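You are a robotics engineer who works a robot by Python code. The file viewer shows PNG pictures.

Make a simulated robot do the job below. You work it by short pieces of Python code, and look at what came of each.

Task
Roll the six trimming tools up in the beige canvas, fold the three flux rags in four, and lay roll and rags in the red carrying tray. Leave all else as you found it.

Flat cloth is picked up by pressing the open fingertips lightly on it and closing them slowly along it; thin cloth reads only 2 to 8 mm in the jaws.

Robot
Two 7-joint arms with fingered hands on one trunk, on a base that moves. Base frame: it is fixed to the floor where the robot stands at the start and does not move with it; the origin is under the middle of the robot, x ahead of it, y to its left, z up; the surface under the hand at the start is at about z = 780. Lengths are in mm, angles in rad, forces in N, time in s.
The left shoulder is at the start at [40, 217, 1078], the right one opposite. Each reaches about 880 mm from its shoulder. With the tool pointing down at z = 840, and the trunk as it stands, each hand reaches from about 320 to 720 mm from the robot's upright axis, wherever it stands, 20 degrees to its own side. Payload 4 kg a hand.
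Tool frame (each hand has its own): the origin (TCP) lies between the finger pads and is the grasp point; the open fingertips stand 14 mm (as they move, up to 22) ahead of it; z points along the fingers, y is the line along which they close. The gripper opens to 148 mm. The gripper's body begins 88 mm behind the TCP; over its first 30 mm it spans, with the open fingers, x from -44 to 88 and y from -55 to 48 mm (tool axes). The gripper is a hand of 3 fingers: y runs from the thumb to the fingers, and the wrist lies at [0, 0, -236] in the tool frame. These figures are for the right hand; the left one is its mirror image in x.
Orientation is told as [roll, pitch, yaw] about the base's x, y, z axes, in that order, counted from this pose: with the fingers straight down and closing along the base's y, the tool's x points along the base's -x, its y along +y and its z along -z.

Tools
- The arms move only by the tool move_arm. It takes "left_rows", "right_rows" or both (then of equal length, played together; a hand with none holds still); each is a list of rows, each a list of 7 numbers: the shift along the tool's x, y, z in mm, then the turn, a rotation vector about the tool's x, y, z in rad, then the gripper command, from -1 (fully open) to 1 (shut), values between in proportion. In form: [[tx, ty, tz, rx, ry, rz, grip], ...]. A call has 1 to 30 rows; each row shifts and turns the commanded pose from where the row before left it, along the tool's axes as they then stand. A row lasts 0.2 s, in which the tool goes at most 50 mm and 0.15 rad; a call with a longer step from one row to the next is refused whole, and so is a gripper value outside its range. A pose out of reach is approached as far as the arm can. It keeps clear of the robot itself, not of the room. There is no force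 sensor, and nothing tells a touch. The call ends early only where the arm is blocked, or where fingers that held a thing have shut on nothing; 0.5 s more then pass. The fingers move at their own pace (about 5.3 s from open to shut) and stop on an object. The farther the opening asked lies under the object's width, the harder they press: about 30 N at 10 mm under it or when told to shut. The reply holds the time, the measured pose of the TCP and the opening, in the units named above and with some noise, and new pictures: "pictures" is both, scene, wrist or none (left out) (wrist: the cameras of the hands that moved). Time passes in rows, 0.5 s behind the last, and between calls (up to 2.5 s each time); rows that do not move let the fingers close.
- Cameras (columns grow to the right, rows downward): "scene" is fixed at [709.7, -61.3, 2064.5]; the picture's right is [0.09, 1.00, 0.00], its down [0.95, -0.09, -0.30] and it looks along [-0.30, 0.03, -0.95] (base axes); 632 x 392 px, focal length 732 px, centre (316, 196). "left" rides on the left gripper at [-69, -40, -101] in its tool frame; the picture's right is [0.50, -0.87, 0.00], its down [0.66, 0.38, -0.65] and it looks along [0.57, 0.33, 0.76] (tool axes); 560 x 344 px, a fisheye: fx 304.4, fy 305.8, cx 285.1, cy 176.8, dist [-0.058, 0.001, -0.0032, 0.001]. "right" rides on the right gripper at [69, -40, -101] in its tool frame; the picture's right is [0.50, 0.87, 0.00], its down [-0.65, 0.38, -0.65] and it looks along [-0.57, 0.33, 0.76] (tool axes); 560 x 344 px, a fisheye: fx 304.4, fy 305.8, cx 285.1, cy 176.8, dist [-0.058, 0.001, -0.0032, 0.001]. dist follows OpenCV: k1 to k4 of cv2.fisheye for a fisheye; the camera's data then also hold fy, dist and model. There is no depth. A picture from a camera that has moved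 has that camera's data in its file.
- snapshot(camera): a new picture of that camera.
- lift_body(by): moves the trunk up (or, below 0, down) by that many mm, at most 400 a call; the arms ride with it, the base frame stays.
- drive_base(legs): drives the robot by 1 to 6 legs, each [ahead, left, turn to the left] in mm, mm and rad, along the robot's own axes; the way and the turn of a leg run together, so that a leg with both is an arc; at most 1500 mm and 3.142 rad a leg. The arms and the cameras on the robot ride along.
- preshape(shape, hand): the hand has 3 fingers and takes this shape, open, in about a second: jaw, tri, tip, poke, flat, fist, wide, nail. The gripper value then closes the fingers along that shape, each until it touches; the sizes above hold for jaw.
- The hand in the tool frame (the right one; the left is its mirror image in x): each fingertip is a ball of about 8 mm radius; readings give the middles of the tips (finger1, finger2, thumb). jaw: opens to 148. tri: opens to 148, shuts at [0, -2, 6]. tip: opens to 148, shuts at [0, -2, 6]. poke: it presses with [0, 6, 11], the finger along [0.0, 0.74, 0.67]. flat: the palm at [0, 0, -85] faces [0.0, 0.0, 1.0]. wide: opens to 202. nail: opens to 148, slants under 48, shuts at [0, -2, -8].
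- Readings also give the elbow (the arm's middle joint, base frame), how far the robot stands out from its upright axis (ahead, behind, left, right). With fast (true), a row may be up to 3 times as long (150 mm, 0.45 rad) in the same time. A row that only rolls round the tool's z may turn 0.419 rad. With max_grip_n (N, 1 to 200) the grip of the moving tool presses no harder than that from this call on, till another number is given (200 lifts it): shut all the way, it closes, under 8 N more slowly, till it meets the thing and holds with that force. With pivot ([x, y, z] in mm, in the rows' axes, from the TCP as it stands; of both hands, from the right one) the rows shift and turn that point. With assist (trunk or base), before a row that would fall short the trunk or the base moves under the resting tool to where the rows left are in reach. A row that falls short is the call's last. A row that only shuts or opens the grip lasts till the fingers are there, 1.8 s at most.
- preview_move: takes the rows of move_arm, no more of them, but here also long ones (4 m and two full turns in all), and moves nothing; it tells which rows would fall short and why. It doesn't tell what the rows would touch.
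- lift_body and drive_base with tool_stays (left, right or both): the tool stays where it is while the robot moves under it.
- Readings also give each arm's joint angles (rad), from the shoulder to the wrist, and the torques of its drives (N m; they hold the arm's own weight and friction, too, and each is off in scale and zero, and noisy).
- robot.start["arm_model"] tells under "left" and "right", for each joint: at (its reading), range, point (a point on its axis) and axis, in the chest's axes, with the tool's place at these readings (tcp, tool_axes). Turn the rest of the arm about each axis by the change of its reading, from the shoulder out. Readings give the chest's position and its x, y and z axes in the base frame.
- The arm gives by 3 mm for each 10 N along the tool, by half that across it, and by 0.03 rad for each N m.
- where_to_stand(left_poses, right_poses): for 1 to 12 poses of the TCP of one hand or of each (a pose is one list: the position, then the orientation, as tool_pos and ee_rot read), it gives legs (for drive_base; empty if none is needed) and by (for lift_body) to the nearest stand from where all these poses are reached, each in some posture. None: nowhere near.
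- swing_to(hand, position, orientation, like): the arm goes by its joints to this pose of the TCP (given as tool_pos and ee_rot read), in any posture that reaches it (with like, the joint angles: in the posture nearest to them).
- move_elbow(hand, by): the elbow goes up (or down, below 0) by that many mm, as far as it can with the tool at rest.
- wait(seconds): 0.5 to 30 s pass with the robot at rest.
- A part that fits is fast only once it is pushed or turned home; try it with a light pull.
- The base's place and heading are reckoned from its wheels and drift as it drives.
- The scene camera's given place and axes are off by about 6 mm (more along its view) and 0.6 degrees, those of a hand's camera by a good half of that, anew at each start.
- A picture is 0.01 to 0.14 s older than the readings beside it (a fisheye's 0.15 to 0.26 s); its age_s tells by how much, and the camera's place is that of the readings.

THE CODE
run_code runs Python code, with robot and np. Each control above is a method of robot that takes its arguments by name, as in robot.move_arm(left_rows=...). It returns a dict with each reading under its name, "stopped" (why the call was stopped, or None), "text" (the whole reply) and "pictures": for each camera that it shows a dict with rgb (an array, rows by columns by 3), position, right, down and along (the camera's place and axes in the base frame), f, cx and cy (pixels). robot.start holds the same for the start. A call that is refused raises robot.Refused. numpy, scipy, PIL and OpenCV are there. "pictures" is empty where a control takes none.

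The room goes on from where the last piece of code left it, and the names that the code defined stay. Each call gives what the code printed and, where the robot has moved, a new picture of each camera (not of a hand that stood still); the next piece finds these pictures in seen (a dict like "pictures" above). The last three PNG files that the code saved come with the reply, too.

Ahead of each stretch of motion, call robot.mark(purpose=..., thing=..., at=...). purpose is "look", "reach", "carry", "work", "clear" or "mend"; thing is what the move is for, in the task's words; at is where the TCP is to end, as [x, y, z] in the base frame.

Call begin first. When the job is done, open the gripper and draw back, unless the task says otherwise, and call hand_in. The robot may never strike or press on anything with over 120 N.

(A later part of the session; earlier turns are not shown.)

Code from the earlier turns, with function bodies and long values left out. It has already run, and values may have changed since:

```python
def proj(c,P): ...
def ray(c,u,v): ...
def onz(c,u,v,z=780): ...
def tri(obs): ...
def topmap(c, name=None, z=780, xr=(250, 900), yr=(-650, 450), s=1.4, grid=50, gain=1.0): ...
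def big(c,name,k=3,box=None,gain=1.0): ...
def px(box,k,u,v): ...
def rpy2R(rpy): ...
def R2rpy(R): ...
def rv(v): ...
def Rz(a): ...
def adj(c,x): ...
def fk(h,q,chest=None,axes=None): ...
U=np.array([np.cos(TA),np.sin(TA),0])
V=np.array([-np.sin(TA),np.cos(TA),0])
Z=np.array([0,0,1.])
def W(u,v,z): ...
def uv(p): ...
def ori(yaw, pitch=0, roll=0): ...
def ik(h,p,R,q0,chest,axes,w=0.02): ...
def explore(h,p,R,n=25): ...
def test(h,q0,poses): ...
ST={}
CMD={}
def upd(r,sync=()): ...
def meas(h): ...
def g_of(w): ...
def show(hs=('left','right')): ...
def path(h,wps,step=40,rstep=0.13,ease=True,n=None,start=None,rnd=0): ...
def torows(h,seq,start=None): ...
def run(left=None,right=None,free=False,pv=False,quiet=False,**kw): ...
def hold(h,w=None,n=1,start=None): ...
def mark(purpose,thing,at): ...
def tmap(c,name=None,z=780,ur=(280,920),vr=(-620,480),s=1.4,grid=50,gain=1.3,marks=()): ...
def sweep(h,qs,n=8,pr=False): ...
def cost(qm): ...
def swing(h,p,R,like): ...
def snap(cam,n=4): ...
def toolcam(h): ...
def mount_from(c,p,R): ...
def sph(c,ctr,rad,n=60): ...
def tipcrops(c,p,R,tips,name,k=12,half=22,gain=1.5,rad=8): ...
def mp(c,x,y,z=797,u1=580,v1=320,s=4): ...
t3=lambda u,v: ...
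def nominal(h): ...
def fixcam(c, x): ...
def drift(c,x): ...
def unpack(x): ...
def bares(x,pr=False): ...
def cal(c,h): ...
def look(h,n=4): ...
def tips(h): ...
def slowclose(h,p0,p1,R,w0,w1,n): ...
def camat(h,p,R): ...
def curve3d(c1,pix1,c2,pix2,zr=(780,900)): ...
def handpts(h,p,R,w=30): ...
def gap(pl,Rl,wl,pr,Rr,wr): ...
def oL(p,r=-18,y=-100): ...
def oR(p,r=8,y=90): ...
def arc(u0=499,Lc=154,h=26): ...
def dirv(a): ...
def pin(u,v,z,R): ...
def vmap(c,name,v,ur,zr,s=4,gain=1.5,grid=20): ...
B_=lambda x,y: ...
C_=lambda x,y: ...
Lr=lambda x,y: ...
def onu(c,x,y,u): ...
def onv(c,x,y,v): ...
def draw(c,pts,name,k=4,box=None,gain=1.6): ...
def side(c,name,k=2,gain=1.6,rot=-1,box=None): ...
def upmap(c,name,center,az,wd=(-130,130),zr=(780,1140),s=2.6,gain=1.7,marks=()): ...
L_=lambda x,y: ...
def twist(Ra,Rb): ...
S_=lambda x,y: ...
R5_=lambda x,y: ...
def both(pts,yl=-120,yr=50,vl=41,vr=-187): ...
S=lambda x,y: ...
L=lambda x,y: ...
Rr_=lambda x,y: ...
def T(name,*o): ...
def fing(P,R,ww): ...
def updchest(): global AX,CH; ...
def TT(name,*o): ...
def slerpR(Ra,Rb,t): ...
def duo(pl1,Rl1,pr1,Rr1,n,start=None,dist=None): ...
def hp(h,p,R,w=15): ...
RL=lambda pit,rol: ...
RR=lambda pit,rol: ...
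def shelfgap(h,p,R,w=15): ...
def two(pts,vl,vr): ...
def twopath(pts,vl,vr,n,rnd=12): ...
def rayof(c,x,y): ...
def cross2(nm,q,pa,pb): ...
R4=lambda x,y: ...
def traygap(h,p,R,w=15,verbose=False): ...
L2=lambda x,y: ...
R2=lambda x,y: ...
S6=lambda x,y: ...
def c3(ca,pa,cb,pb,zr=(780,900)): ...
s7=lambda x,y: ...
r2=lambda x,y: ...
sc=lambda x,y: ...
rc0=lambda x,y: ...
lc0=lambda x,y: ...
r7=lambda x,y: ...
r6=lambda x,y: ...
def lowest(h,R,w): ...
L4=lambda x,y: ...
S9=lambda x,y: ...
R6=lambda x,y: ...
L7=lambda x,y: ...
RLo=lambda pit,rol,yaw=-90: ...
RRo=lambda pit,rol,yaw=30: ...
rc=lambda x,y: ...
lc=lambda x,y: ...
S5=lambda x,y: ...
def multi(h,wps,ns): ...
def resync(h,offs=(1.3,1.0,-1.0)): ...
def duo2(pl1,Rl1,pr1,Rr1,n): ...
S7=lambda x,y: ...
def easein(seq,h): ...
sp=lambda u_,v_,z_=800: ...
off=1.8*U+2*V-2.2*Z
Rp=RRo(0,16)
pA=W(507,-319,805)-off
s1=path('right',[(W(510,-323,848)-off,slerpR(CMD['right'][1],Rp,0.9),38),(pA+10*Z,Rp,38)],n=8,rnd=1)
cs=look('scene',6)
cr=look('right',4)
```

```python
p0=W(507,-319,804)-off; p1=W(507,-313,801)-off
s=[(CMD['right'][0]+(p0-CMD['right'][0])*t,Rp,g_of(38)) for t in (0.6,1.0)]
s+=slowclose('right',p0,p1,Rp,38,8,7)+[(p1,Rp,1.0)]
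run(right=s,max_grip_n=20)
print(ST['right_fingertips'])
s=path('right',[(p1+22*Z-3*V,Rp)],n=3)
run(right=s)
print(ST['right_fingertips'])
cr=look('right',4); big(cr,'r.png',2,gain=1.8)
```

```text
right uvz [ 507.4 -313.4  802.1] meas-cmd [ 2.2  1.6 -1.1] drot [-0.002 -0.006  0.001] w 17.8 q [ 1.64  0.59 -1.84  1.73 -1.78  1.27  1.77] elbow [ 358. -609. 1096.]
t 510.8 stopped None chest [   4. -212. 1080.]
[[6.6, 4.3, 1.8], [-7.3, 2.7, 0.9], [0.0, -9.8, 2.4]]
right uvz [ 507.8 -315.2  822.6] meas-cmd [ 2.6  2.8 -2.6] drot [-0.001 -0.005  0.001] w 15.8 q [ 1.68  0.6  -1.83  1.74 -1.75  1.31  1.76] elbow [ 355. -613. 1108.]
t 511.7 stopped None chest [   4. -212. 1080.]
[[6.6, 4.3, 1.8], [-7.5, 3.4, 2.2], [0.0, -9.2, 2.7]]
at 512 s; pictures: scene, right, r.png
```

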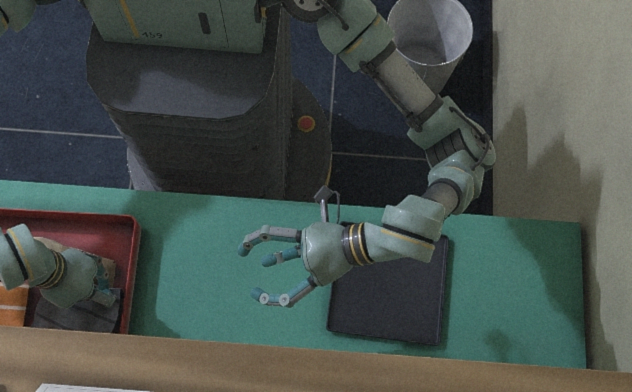

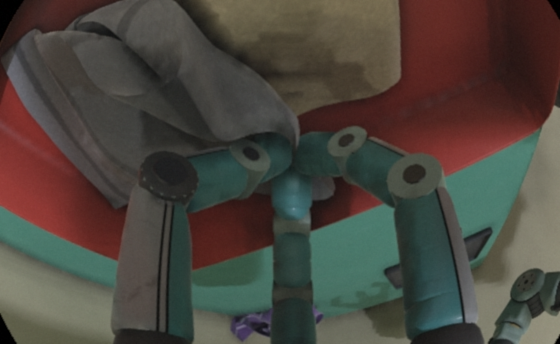

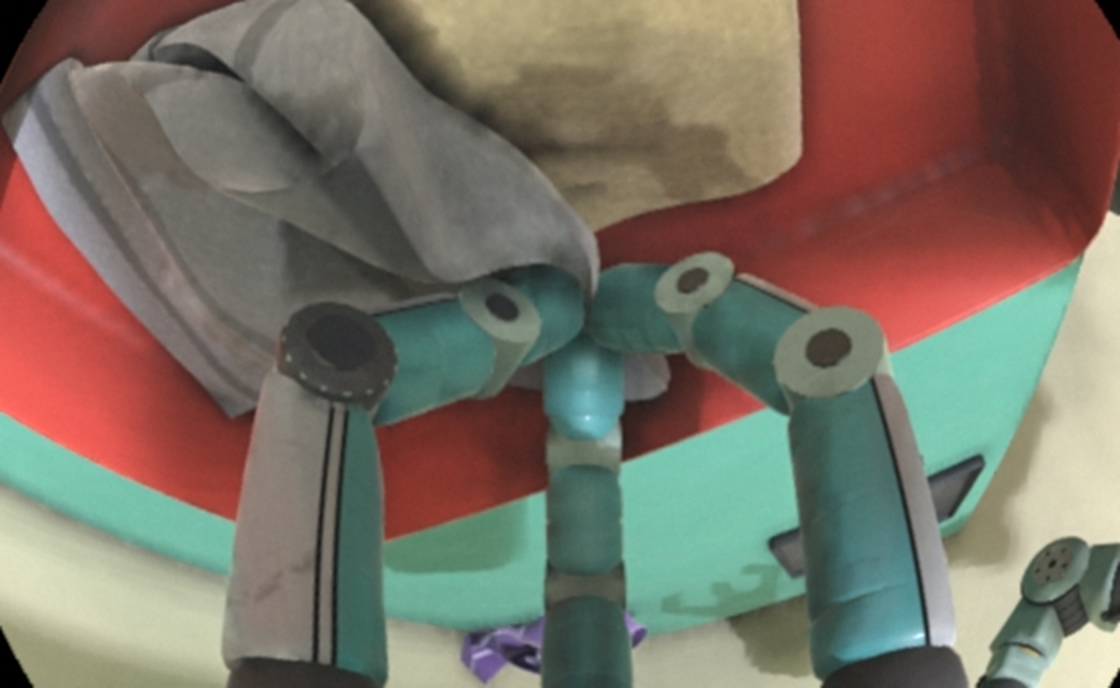

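```python
s=path('right',[(W(520,-322,900),RRo(2,20)),(W(520,-315,1010),RRo(12,26)),(W(492,-285,1115),RRo(20,32)),(W(478,-200,1128),RRo(20,32))],n=15,rnd=0.8)
print([shelfgap('right',a[0],a[1]) for a in s])
r=robot.preview_move(right_rows=torows('right',s)); print(r['text'][:100])
mark('mend','grey flux rag',W(478,-200,1128))
run(right=s)
print(ST['right_fingertips'])
cs=look('scene',6); cl=look('left',4); cr=look('right',4)
big(cr,'r.png',2,gain=1.6); big(cl,'l.png',2,gain=1.6); big(cs,'s.png',4,box=(0,150,330,392),gain=1.4)
```

```text
[88, 69, 54, 50, 55, 65, 77, 85, 88, 93, 96, 101, 106, 110, 112]
every row is in reach
right fingertips at the last pose, as now bent (base frame): [[435.0, -270.0, 
right uvz [ 479.7 -197.8 1125.6] meas-cmd [ 1.7  2.2 -2.4] drot [ 0.    -0.004  0.002] w 15.1 q [ 2.11  0.5  -1.5   1.85 -1.69  1.36  2.21] elbow [ 324. -580. 1252.]
t 515.3 stopped None chest [   4. -212. 1077.]
[[6.6, 4.3, 1.8], [-7.5, 3.4, 2.2], [0.0, -9.2, 2.7]]
at 517 s; pictures: scene, right, r.png, l.png, s.png
```

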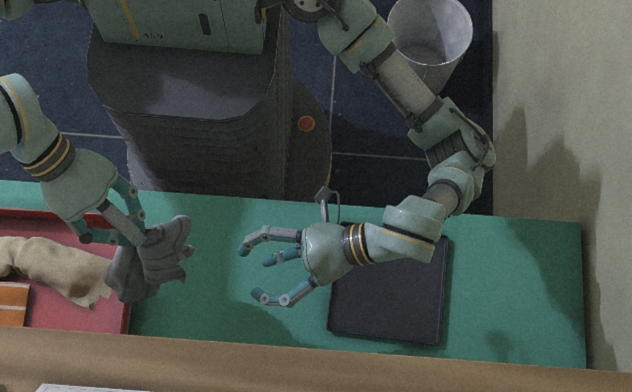

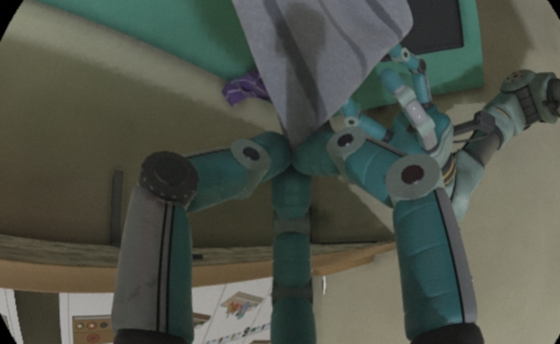

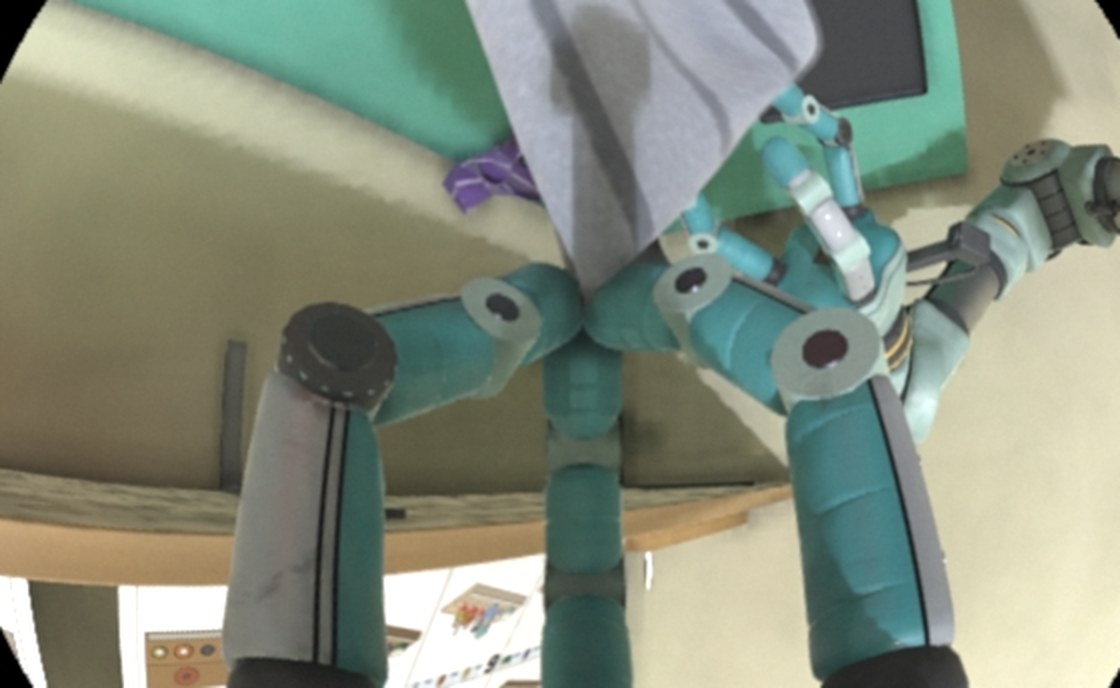

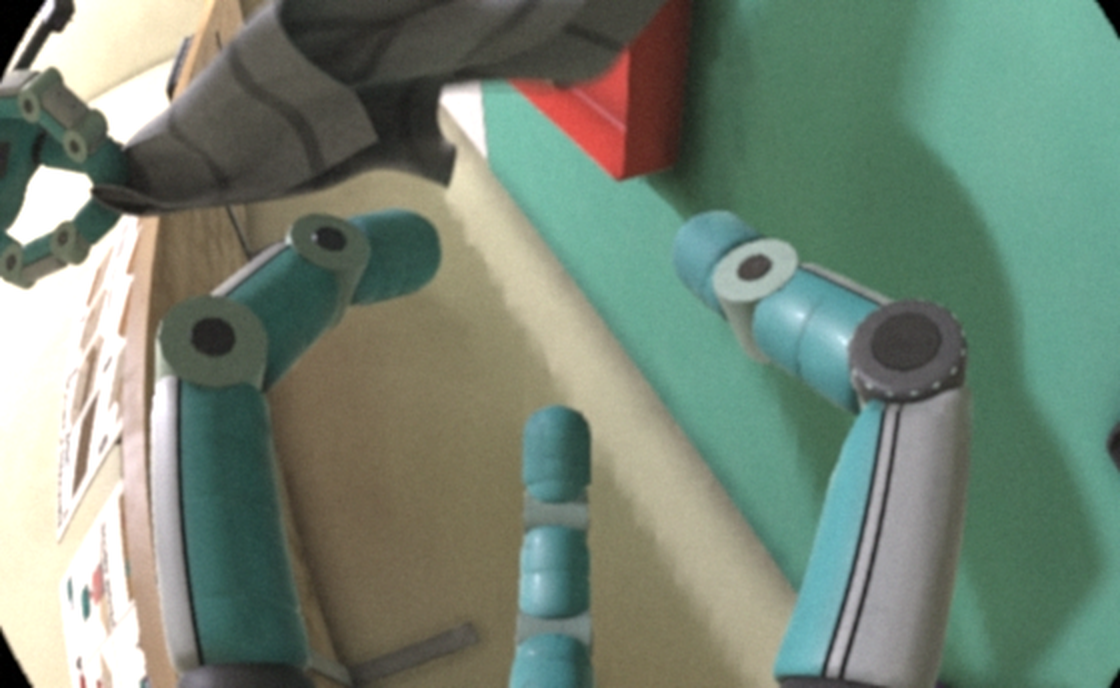

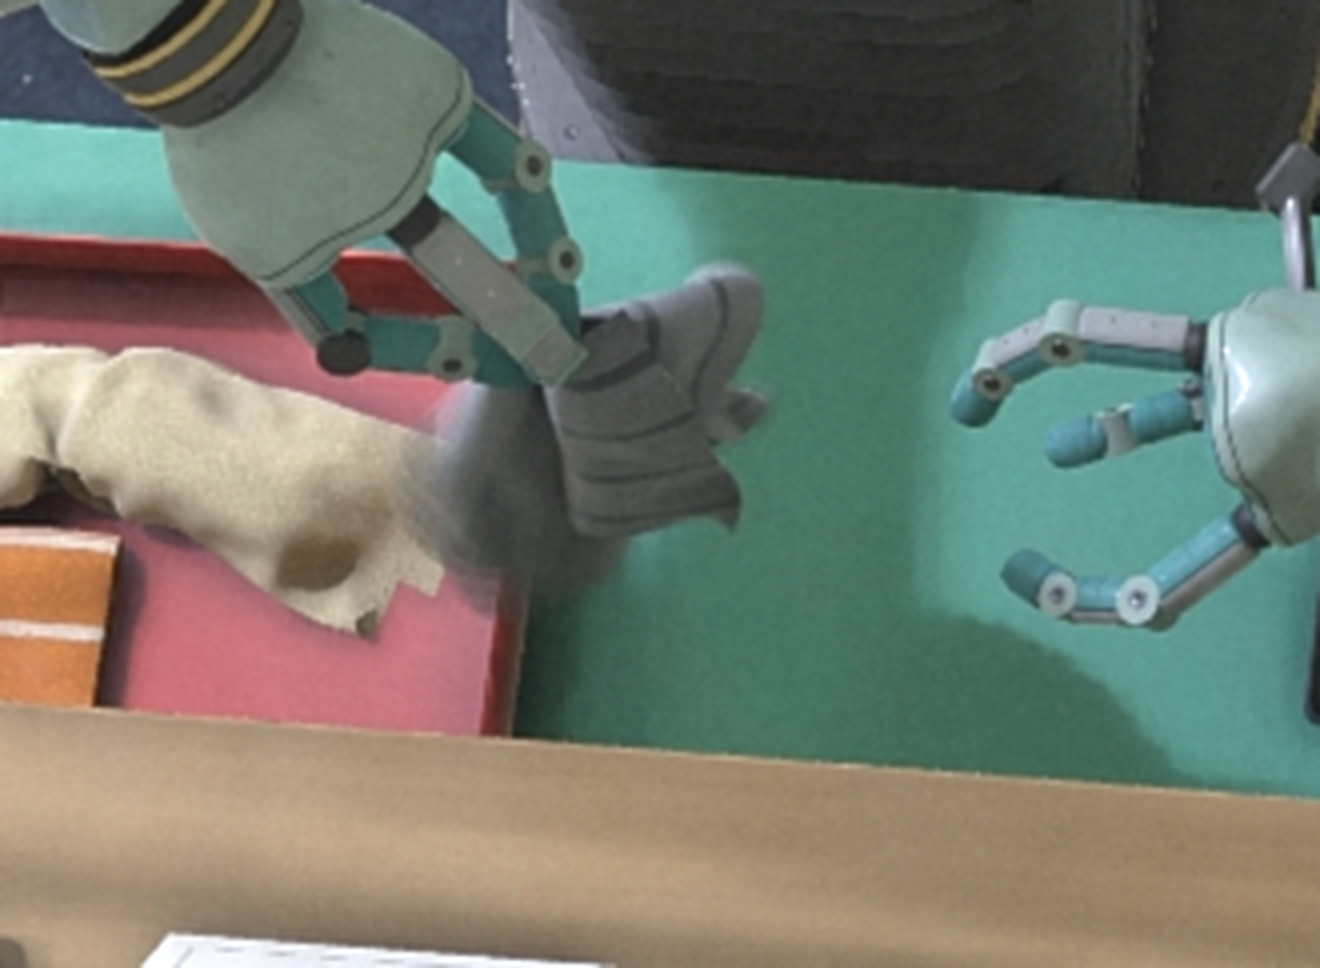

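```python
cs=look('scene',6); cl=look('left',4); cr=look('right',4)
side(cl,'l.png',2.4,gain=1.9); big(cs,'s.png',6,box=(60,170,260,340),gain=1.6)
```

```text
at 518 s; pictures: l.png, s.png
```

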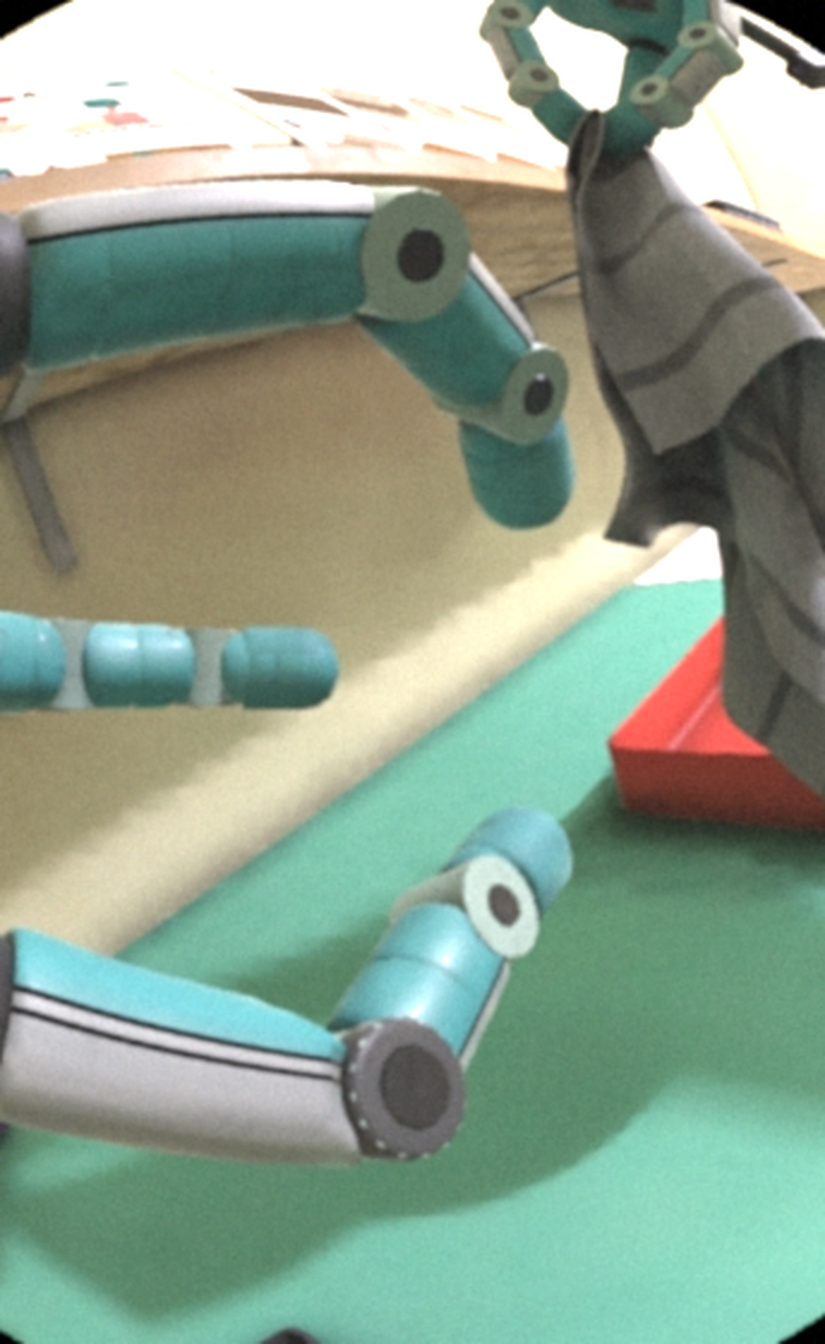

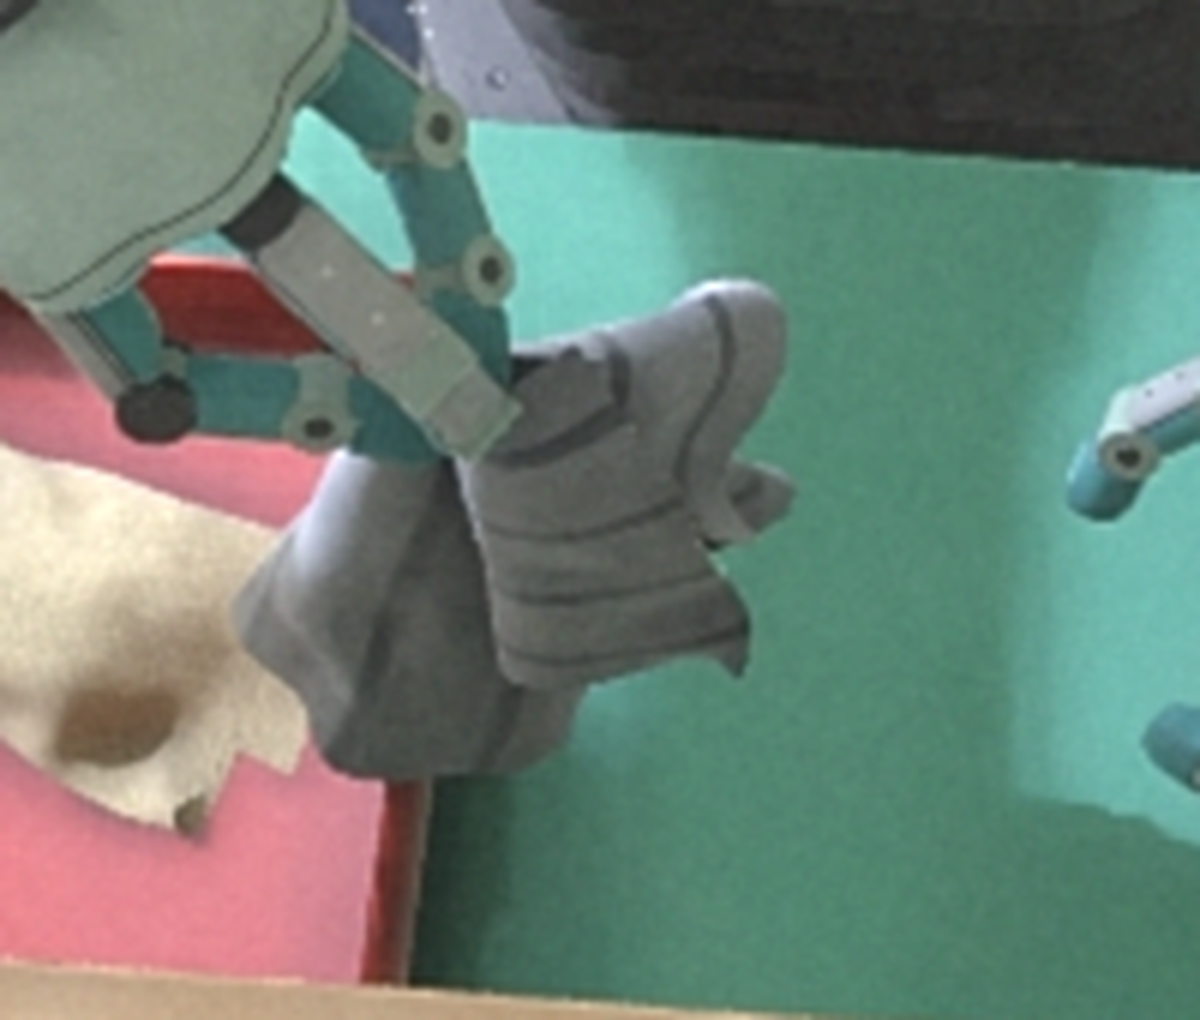

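```python
sd=lambda c,x,y,k=2.4:(c,y/k-0.5,343.5-x/k)
S6=lambda x,y,b=(60,170):(cs,b[0]+x/6-0.5,b[1]+y/6-0.5)
A=TT('near corner',sd(cl,660,452),S6(712,550))
A2=TT('near corner alt',sd(cl,660,452),S6(750,537))
B=TT('far corner',sd(cl,605,538),S6(740,677))
B2=TT('far bend',sd(cl,648,546),S6(748,622))
TT('near bulge',sd(cl,815,340),S6(770,290))
TT('stub',sd(cl,595,112),S6(578,350))
TT('stripe2 near',sd(cl,622,385),S6(682,490))
big(cl,'l.png',6,box=(110,0,280,130),gain=2.2)
big(cs,'s.png',12,box=(140,205,210,295),gain=2.0)
```

```text
near corner [ 484.4 -153.  1008.3] [1.3 1.3]
near corner alt [ 480.2 -144.3 1009.1] [0.9 0.9]
far corner [ 510.2 -146.8  986. ] [0.4 0.4]
far bend [ 495.7 -147.3  981.6] [0.7 0.7]
near bulge [ 424.  -143.3 1030.1] [1.8 1.8]
stub [ 465.3 -167.2 1118.3] [1.6 1.6]
stripe2 near [ 481.9 -153.6 1032.4] [8.5 8.5]
at 518 s; pictures: l.png, s.png
```

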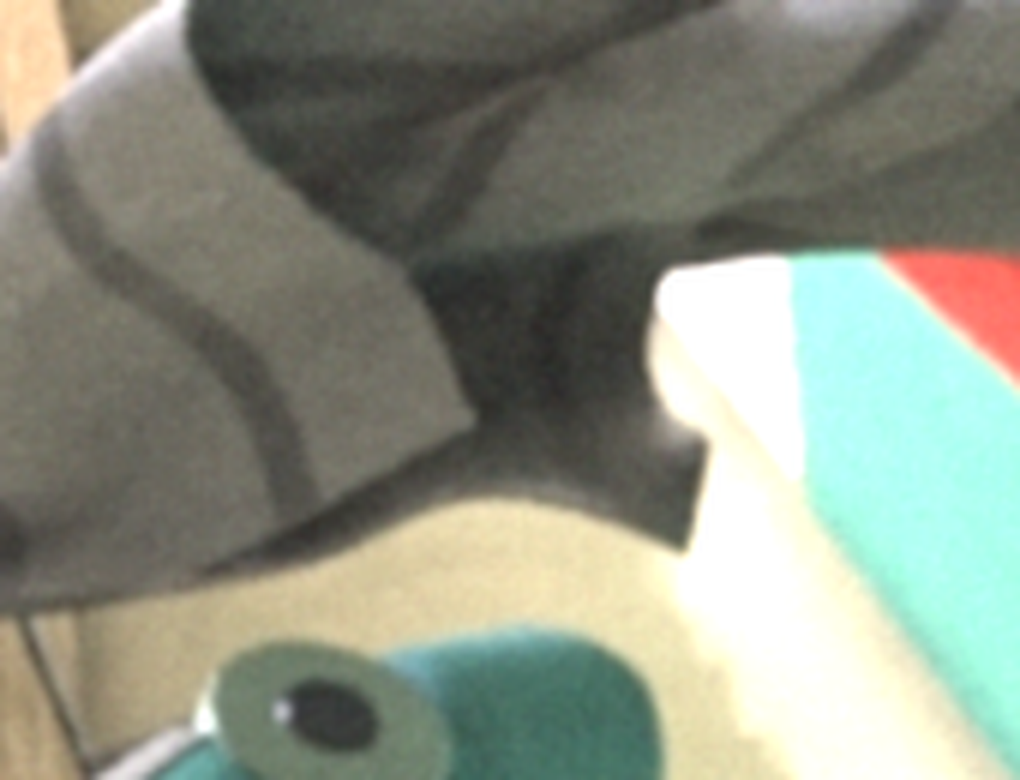

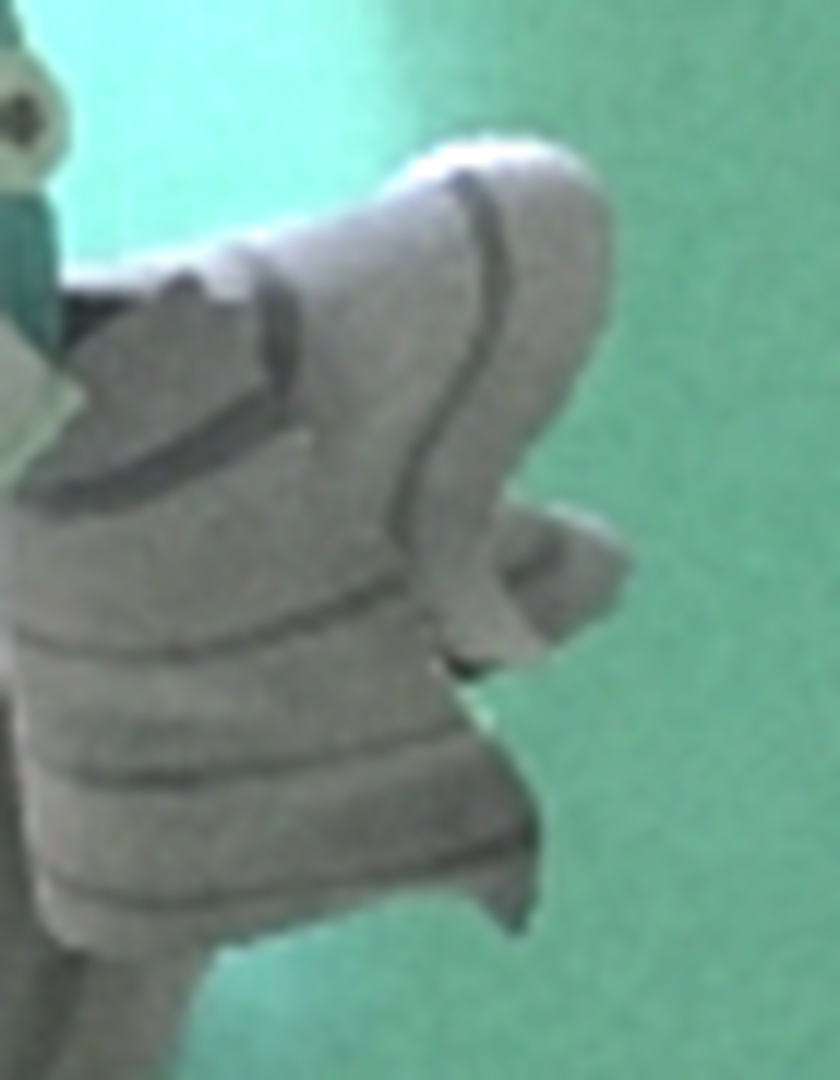

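```python
S12=lambda x,y,b=(140,205):(cs,b[0]+x/12-0.5,b[1]+y/12-0.5)
L6=lambda x,y,b=(110,0):(cl,b[0]+x/6-0.5,b[1]+y/6-0.5)
B=TT('tip',S12(520,935),L6(685,550))
TT('stripe end',S12(538,840),L6(560,508))
TT('stripe end',S12(538,840),L6(500,498))
TT('stripe3 end',S12(470,730),L6(350,530))
TT('bottom bend',S12(440,890),L6(705,435))
TT('bottom 2',S12(250,945),L6(650,340))
TT('bottom 3',S12(90,955),L6(670,270))
TT('A tip',S12(548,655),L6(475,422))
TT('A stripe end',S12(405,545),L6(300,515))
for yaw,pit,rol in [(-90,0,-75),(-105,0,-75),(-90,15,-78),(-75,0,-75)]:
    R=RLo(pit,rol,yaw); print(yaw,pit,rol,'z',uv(R[:,2]).round(2)); fing(W(500,-155,996),R,38)
```

```text
tip [ 510.2 -146.9  985.9] [0.2 0.2]
stripe end [ 499.3 -144.6 1000.1] [1.6 1.6]
stripe end [ 498.3 -144.9 1006. ] [4.1 4.1]
stripe3 end [ 493.1 -148.7 1025.3] [0.2 0.2]
bottom bend [ 503.2 -159.6  977.8] [0.5 0.5]
bottom 2 [ 506.7 -185.8  975.1] [5.9 5.9]
bottom 3 [ 507.4 -208.   965.3] [6.2 6.2]
A tip [ 480.5 -143.1 1009. ] [1.2 1.2]
A stripe end [ 481.1 -153.1 1033.1] [9.5 9.5]
-90 0 -75 z [ 0.   -0.97 -0.26]
   f1 [ 514. -155.  972.]
   f2 [ 513. -167. 1017.]
   th [ 473. -161.  994.]
-105 0 -75 z [ 0.   -0.97 -0.26]
   f1 [ 519. -156.  976.]
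   f2 [ 507. -168. 1020.]
   th [ 474. -159.  988.]
-90 15 -78 z [ 0.26 -0.94 -0.2 ]
   f1 [ 515. -152.  973.]
   f2 [ 515. -162. 1018.]
   th [ 475. -168.  993.]
-75 0 -75 z [ 0.   -0.97 -0.26]
   f1 [ 507. -154.  969.]
   f2 [ 519. -166. 1013.]
   th [ 474. -163. 1001.]
at 518 s; pictures: none, as the robot has not moved
```

```python
Rq=RLo(0,-73,-100); offl=1.3*U+1.5*V
pq=W(499,-155,994)-offl; pre=pq-38*Rq[:,2]
test('left',ST['left_joint angles'],[('pre',pre,Rq),('pq',pq,Rq),('up',W(480,-60,1100),RLo(10,-30)),('top',W(470,-60,1165),RLo(20,-10))])
s=path('left',[(pre,Rq,44)],n=8)
r=robot.preview_move(left_rows=torows('left',s)); print(r['text'][:60])
mark('reach','grey flux rag',pq)
run(left=s)
cs=look('scene',6); cl=look('left',4); cr=look('right',4)
big(cl,'l.png',2,gain=1.9); big(cs,'s.png',8,box=(120,190,260,310),gain=1.7)
print(tips('left').round(0))
```

```text
pre                    [ 0.97  0.72 -0.6   1.72  2.49 -1.45  1.02] err 0.0 0.0 elbow [291. 233. 936.] wrist [ 498.  105. 1074.]
pq                     [ 0.96  0.65 -0.63  1.75  2.39 -1.38  1.05] err 0.0 0.0 elbow [301. 212. 925.] wrist [ 498.   69. 1063.]
up                     [ 1.76  0.79 -1.09  1.76  2.57 -1.95  1.8 ] err 0.0 0.0 elbow [ 308.  246. 1144.] wrist [ 439.   56. 1301.]
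top                    [ 2.12  0.65 -1.32  1.74  2.64 -2.19  2.  ] err 0.0 0.0 elbow [ 298.  204. 1245.] wrist [ 389.  -22. 1383.]
every row is in reach
left fingertips at the last pose, as n
left uvz [ 499.  -118.5 1005.1] meas-cmd [ 1.3  1.7 -0. ] drot [-0.008  0.003 -0.   ] w 43.7 q [ 0.97  0.74 -0.6   1.74  2.51 -1.43  1.01] elbow [288. 236. 939.]
t 520.5 stopped None chest [   4. -212. 1077.]
[[ 509. -132. 1031.]
 [ 518. -118.  981.]
 [ 469. -123.  998.]]
at 521 s; pictures: scene, left, l.png, s.png
```

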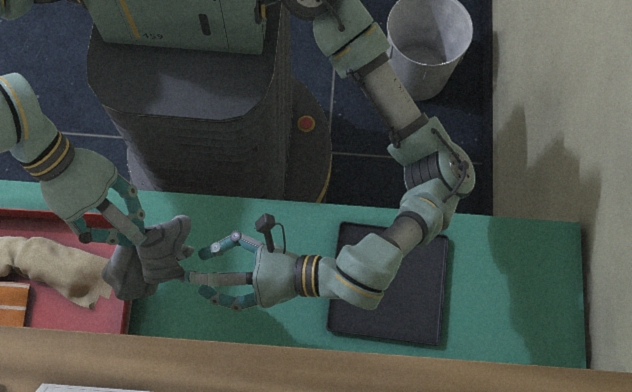

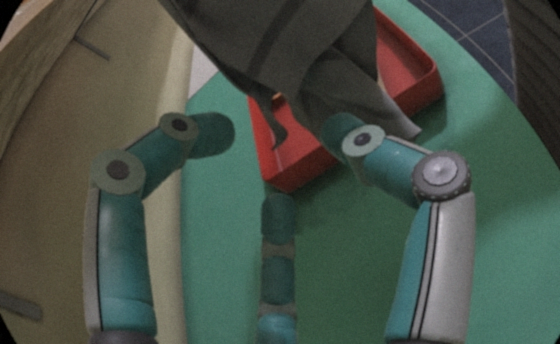

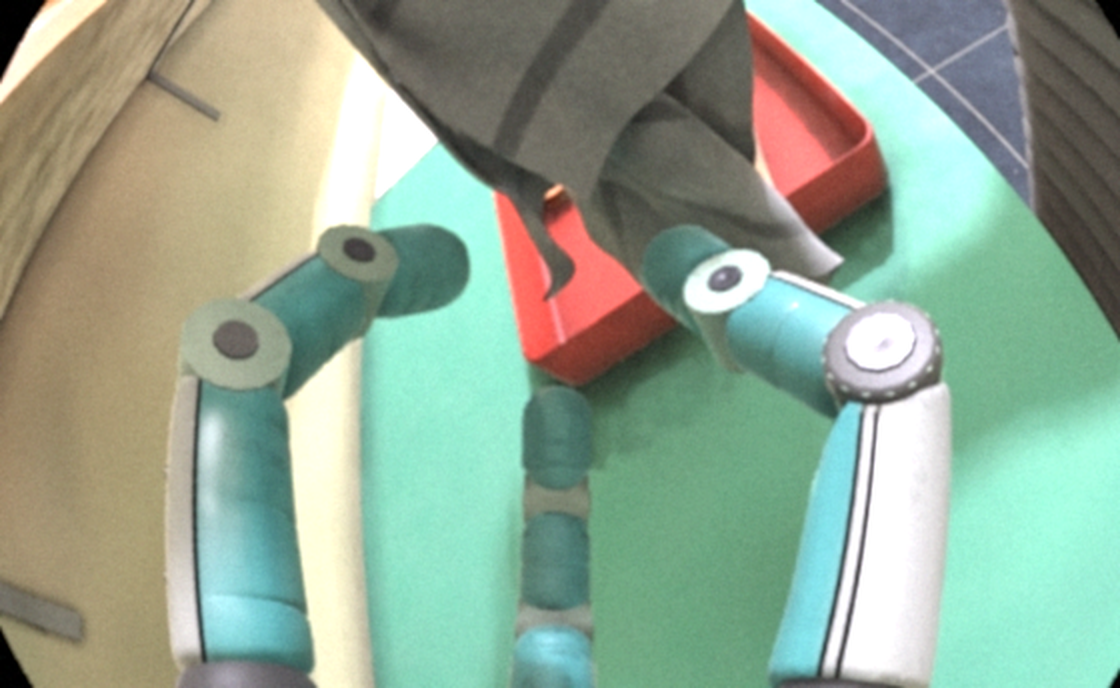

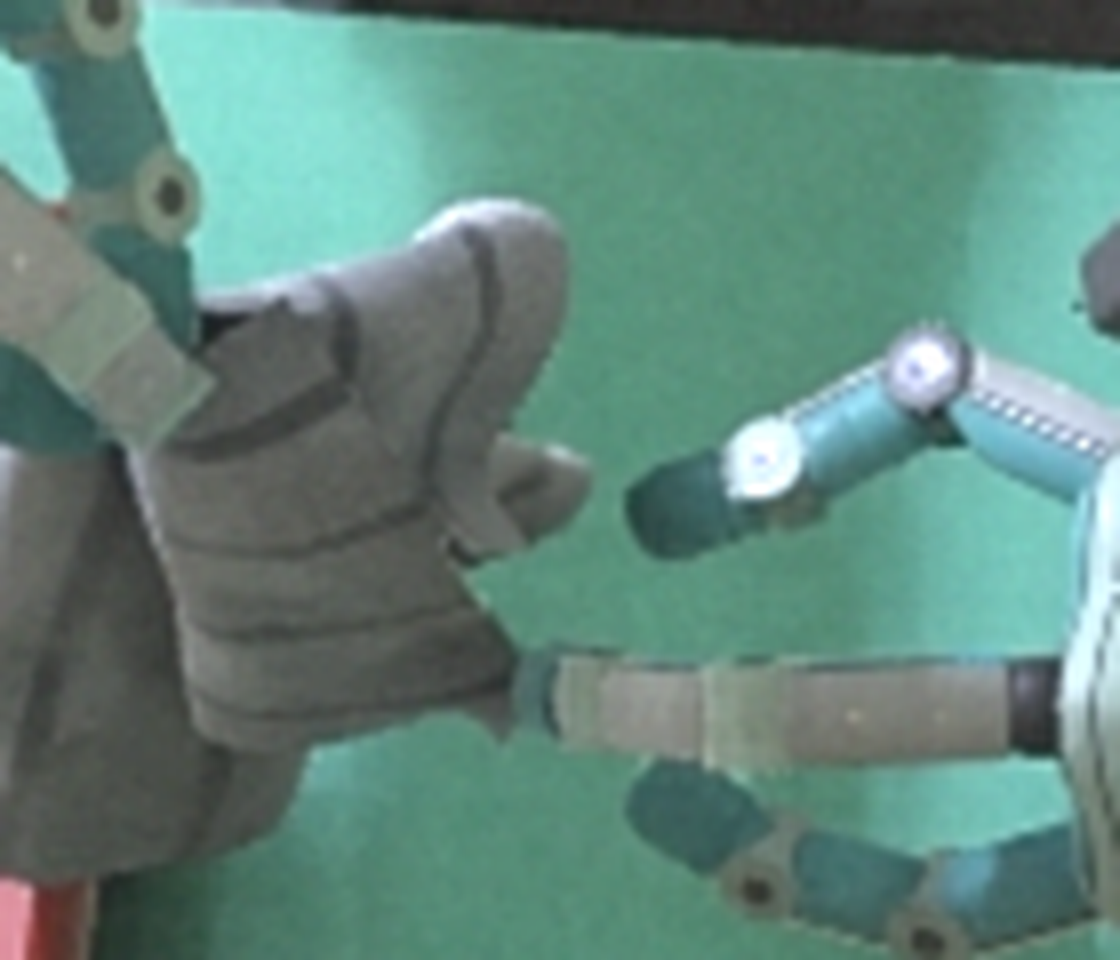

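```python
S8=lambda x,y,b=(120,190):(cs,b[0]+x/8-0.5,b[1]+y/8-0.5)
B=TT('tip',lc(545,300),S8(502,738))
TT('bend',lc(573,268),S8(455,705))
TT('A tip',lc(583,205),S8(522,545))
P=pq+offl; pts=[('TCP',P+6*Rq[:,2])]+[(n_,P+Rq@(np.array(t)*30+[0,0,6])) for n_,t in [('f1',[0.866,0.5,0]),('f2',[-0.866,0.5,0]),('th',[0,-1,0])]]
draw(cl,pts+[('B',B)],'l.png',k=5,box=(180,20,400,220),gain=2.2)
```

```text
tip [ 510.  -147.1  988.9] [0.4 0.4]
bend [ 503.1 -158.1  982.3] [0.2 0.2]
A tip [ 479.7 -143.  1011.7] [2. 2.]
at 521 s; pictures: l.png
```

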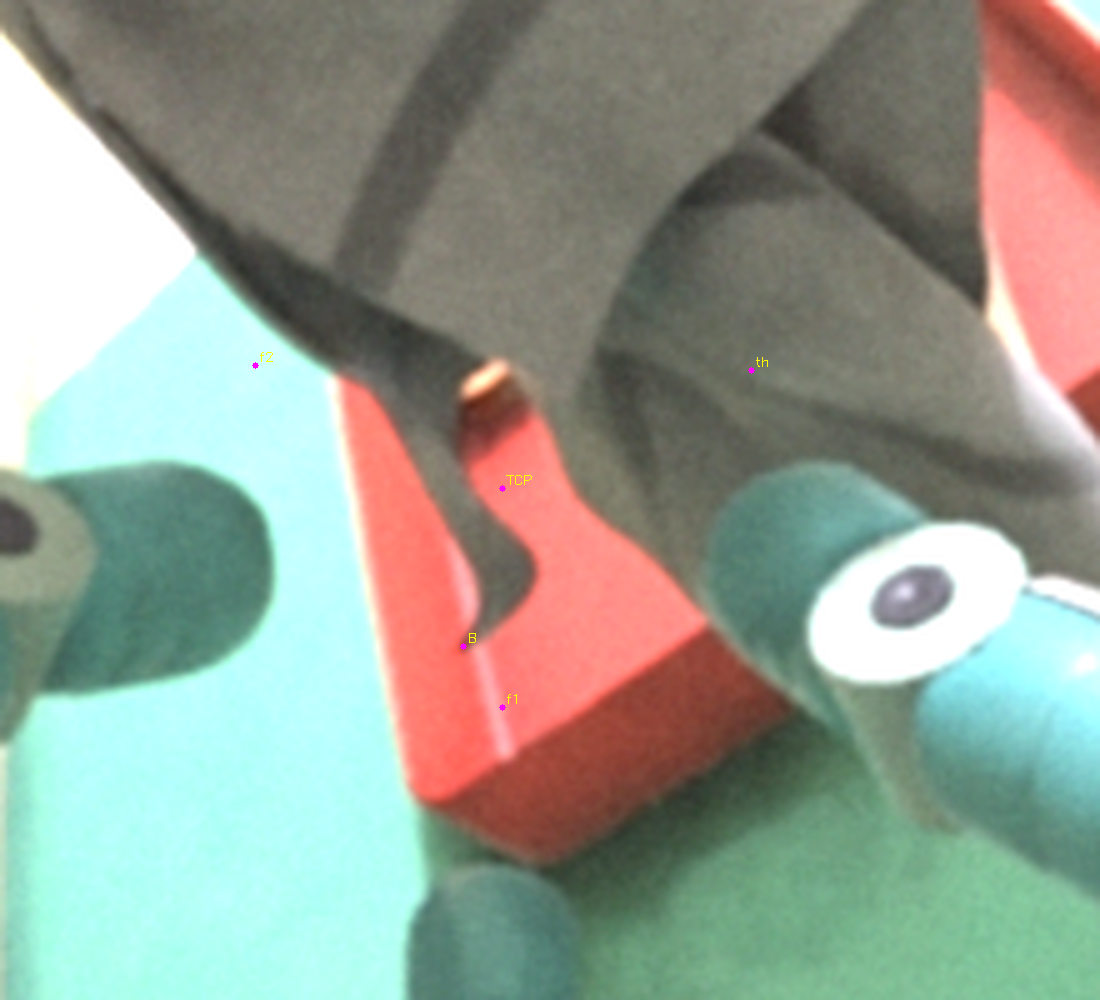

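```python
pq=W(501,-155,997)-offl
s=path('left',[(pq,Rq,44)],n=4)
s+=slowclose('left',pq,pq,Rq,44,10,5)+[(pq,Rq,1.0)]
mark('reach','grey flux rag',pq)
run(left=s,max_grip_n=20)
print(ST['left_fingertips'])
cs=look('scene',6); cl=look('left',4)
big(cl,'l.png',4,box=(150,20,430,260),gain=2.0); big(cs,'s.png',8,box=(120,190,260,310),gain=1.7)
```

```text
left uvz [ 501.3 -155.2  996.8] meas-cmd [ 1.6  1.3 -0.2] drot [-0.007  0.004 -0.002] w 14.4 q [ 0.98  0.67 -0.64  1.76  2.41 -1.37  1.03] elbow [301. 214. 931.]
t 524.2 stopped None chest [   4. -212. 1077.]
[[-5.8, 3.8, 0.6], [5.3, 4.1, 2.3], [0.6, -9.7, 2.7]]
at 524 s; pictures: scene, left, l.png, s.png
```

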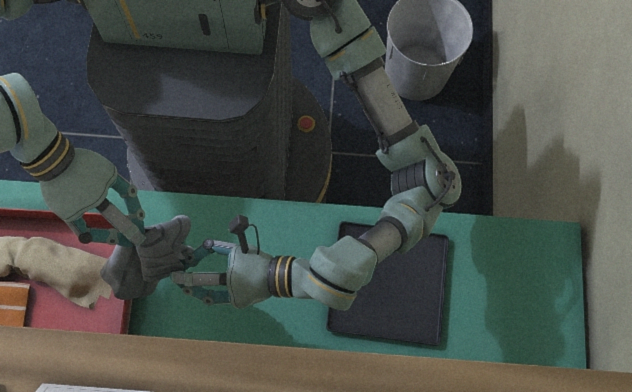

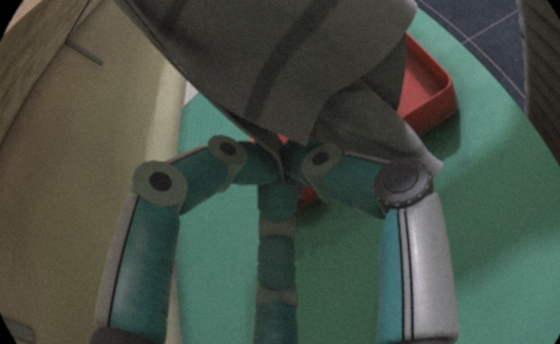

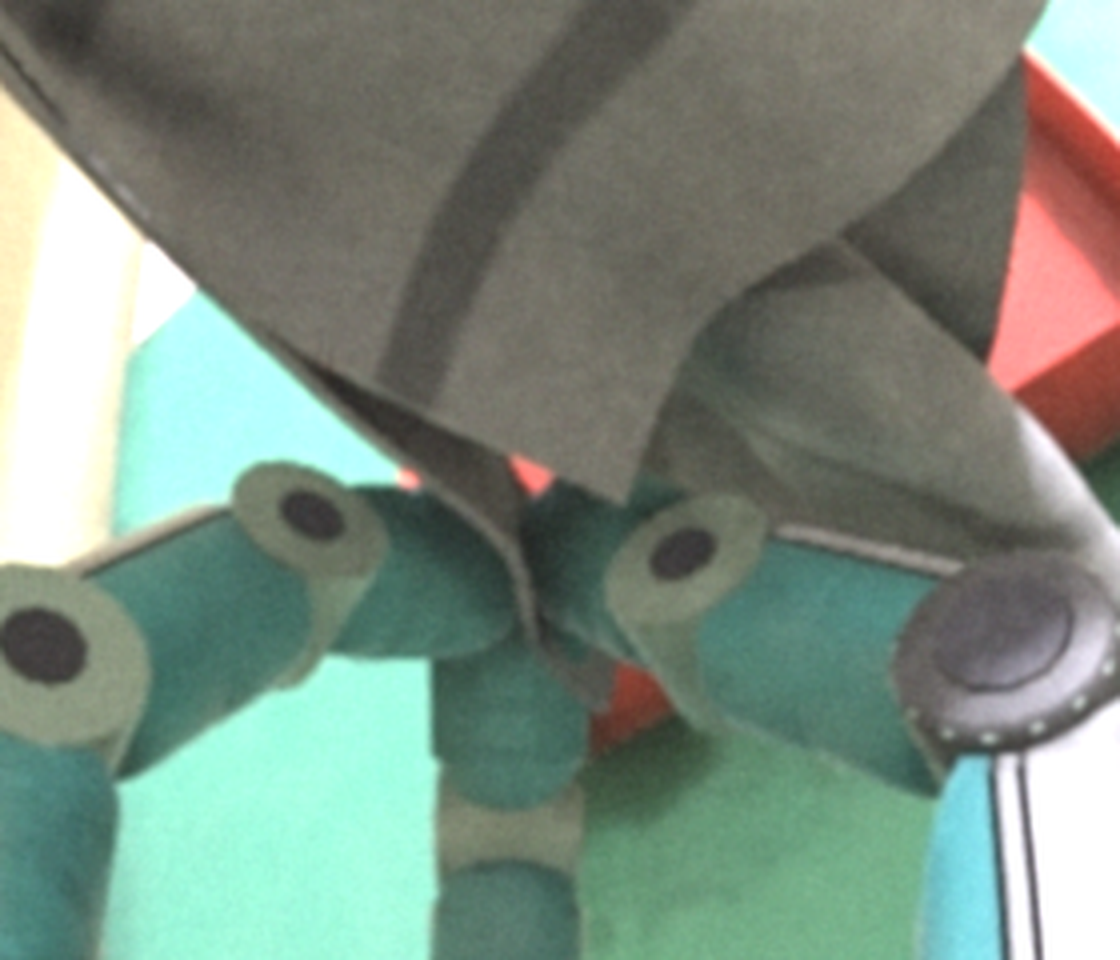

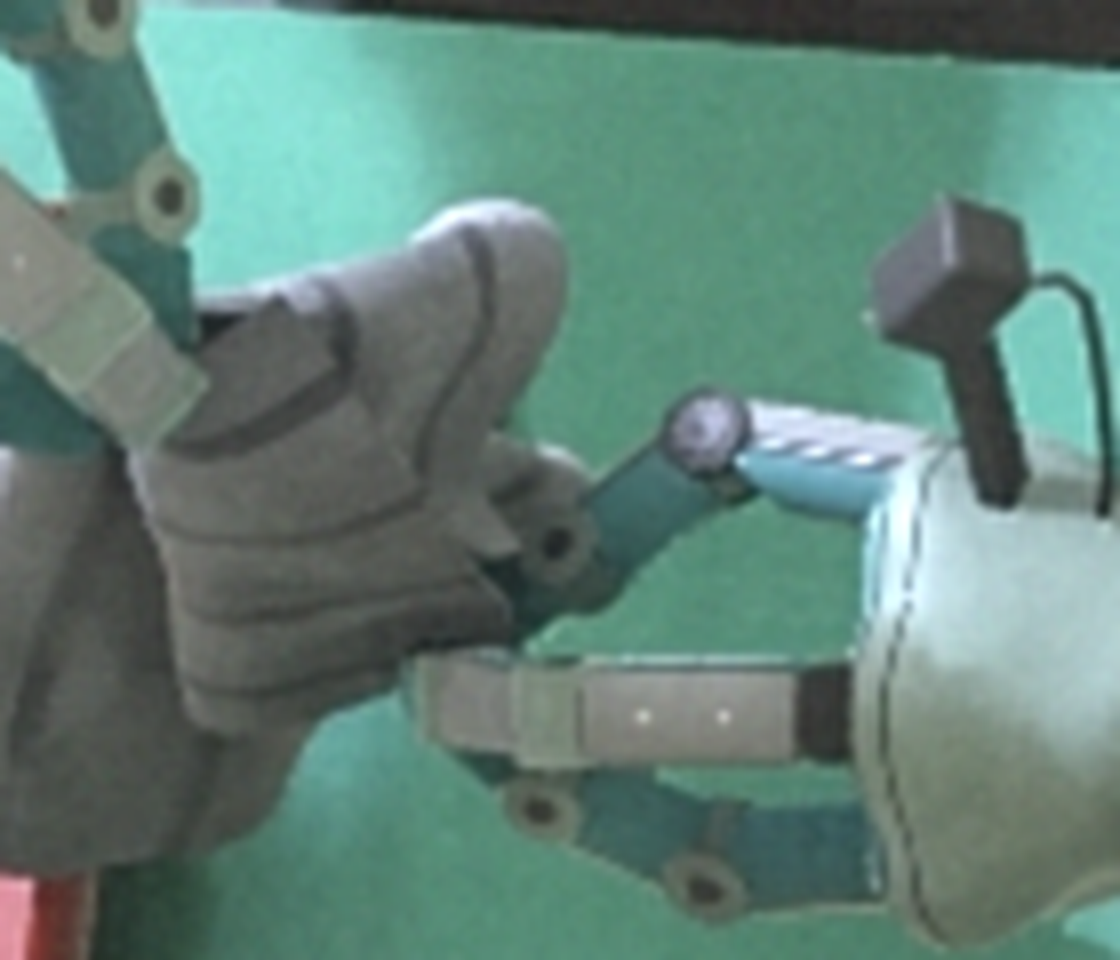

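```python
pl1=W(470,-75,1150); Rl1=RLo(18,-20,-90); pr1=W(472,-185,1085); Rr1=RRo(15,50)
sl,sr=duo(pl1,Rl1,pr1,Rr1,9)
print([round(np.linalg.norm(a[0]+6*a[1][:,2]-b[0]-6*b[1][:,2])) for a,b in zip(sl,sr)])
print([float(gap(a[0],a[1],14,b[0],b[1],14)[0]) for a,b in zip(sl,sr)])
print([shelfgap('left',a[0],a[1]) for a in sl])
st=(sr[-1][0],sr[-1][1],sr[-1][2])
sr2=hold('right',40,1,start=st)
sl2=[sl[-1]]
r=robot.preview_move(left_rows=torows('left',sl),right_rows=torows('right',sr)); print(r['text'][:60])
test('right',ST['right_joint angles'],[('a',pr1,Rr1),('b',W(470,-240,1020),RRo(12,58)),('c',W(470,-215,935),RRo(10,62)),('d',W(470,-120,915),RRo(10,70))])
test('left',ST['left_joint angles'],[('a',(pq+pl1)/2,slerpR(Rq,Rl1,.5)),('b',pl1,Rl1),('c',W(470,-60,1168),RLo(20,-12))])
```

```text
[133, 132, 130, 127, 125, 124, 123, 122, 121]
[81.7, 80.9, 82.4, 87.4, 90.1, 87.8, 86.6, 83.6, 81.8]
[88, 83, 81, 91, 100, 108, 112, 116, 119]
every row is in reach
left fingertips at the last pose, as n
a                      [ 1.83  0.64 -1.39  1.98 -1.69  1.04  2.33] err 0.0 0.0 elbow [ 337. -620. 1164.] wrist [ 411. -359. 1231.]
b                      [ 1.57  0.85 -1.35  2.07 -1.56  0.86  2.12] err 0.0 0.0 elbow [ 301. -682. 1087.] wrist [ 421. -435. 1142.]
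c                      [ 1.36  0.81 -1.4   2.05 -1.62  0.67  2.07] err 0.0 0.0 elbow [ 306. -670. 1026.] wrist [ 429. -420. 1044.]
d                      [ 1.2   0.58 -1.35  1.98 -1.92  0.54  2.34] err 0.0 0.0 elbow [ 340. -602.  968.] wrist [ 429. -338.  994.]
a                      [ 1.47  0.77 -0.88  1.87  2.34 -1.63  1.59] err 0.0 0.0 elbow [ 318.  243. 1067.] wrist [ 443.   55. 1231.]
b                      [ 2.01  0.7  -1.22  1.78  2.56 -2.04  1.96] err 0.0 0.0 elbow [ 305.  220. 1212.] wrist [ 397.    2. 1361.]
c                      [ 2.12  0.66 -1.31  1.73  2.63 -2.16  1.98] err 0.0 0.0 elbow [ 296.  208. 1243.] wrist [ 389.  -14. 1385.]
at 524 s; pictures: scene
```

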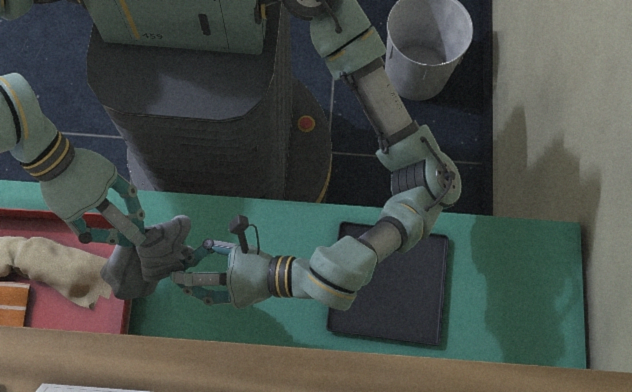

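```python
mark('work','grey flux rag',W(470,-60,1168))
run(left=sl,right=sr)
print(ST['left_fingertips'])
sr=hold('right',40,1)
st=sr[-1]
sr+=path('right',[(W(468,-225,1075),RRo(14,54),42),(W(462,-235,1000),RRo(12,58),42),(W(462,-205,945),RRo(10,62),42)],n=8,rnd=0.7,start=st)
sl=hold('left',None,2)+path('left',[(W(470,-60,1168),RLo(20,-12))],n=5)
run(left=sl,right=sr)
print(ST['left_fingertips'])
```

```text
left uvz [ 471.5  -73.2 1149.1] meas-cmd [ 1.5  1.8 -0.9] drot [-0.009 -0.     0.   ] w 12.8 q [ 1.99  0.71 -1.18  1.8   2.57 -2.06  1.98] elbow [ 305.  221. 1208.]
right uvz [ 473.8 -184.  1083.1] meas-cmd [ 1.8  1.  -1.9] drot [ 0.    -0.004 -0.001] w 15.1 q [ 1.85  0.63 -1.41  2.   -1.7   1.03  2.36] elbow [ 338. -622. 1168.]
t 526.7 stopped None chest [   4. -213. 1078.]
[[-5.1, 4.7, 2.5], [5.8, 4.8, 2.4], [-0.5, -9.4, 3.5]]
left uvz [ 471.5  -57.7 1167.5] meas-cmd [ 1.5  2.3 -0.5] drot [-0.011 -0.    -0.004] w 12.8 q [ 2.1   0.68 -1.28  1.75  2.64 -2.18  2.  ] elbow [ 296.  211. 1239.]
right uvz [ 463.8 -203.1  942.9] meas-cmd [ 1.8  1.9 -2.1] drot [ 0.001 -0.005  0.006] w 42.8 q [ 1.4   0.78 -1.43  2.09 -1.7   0.65  2.2 ] elbow [ 315. -667. 1035.]
t 530.1 stopped None chest [   4. -213. 1078.]
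[[-3.8, 3.3, 1.7], [5.8, 4.8, 2.4], [-0.5, -9.4, 3.5]]
at 530 s; pictures: scene, right, left
```

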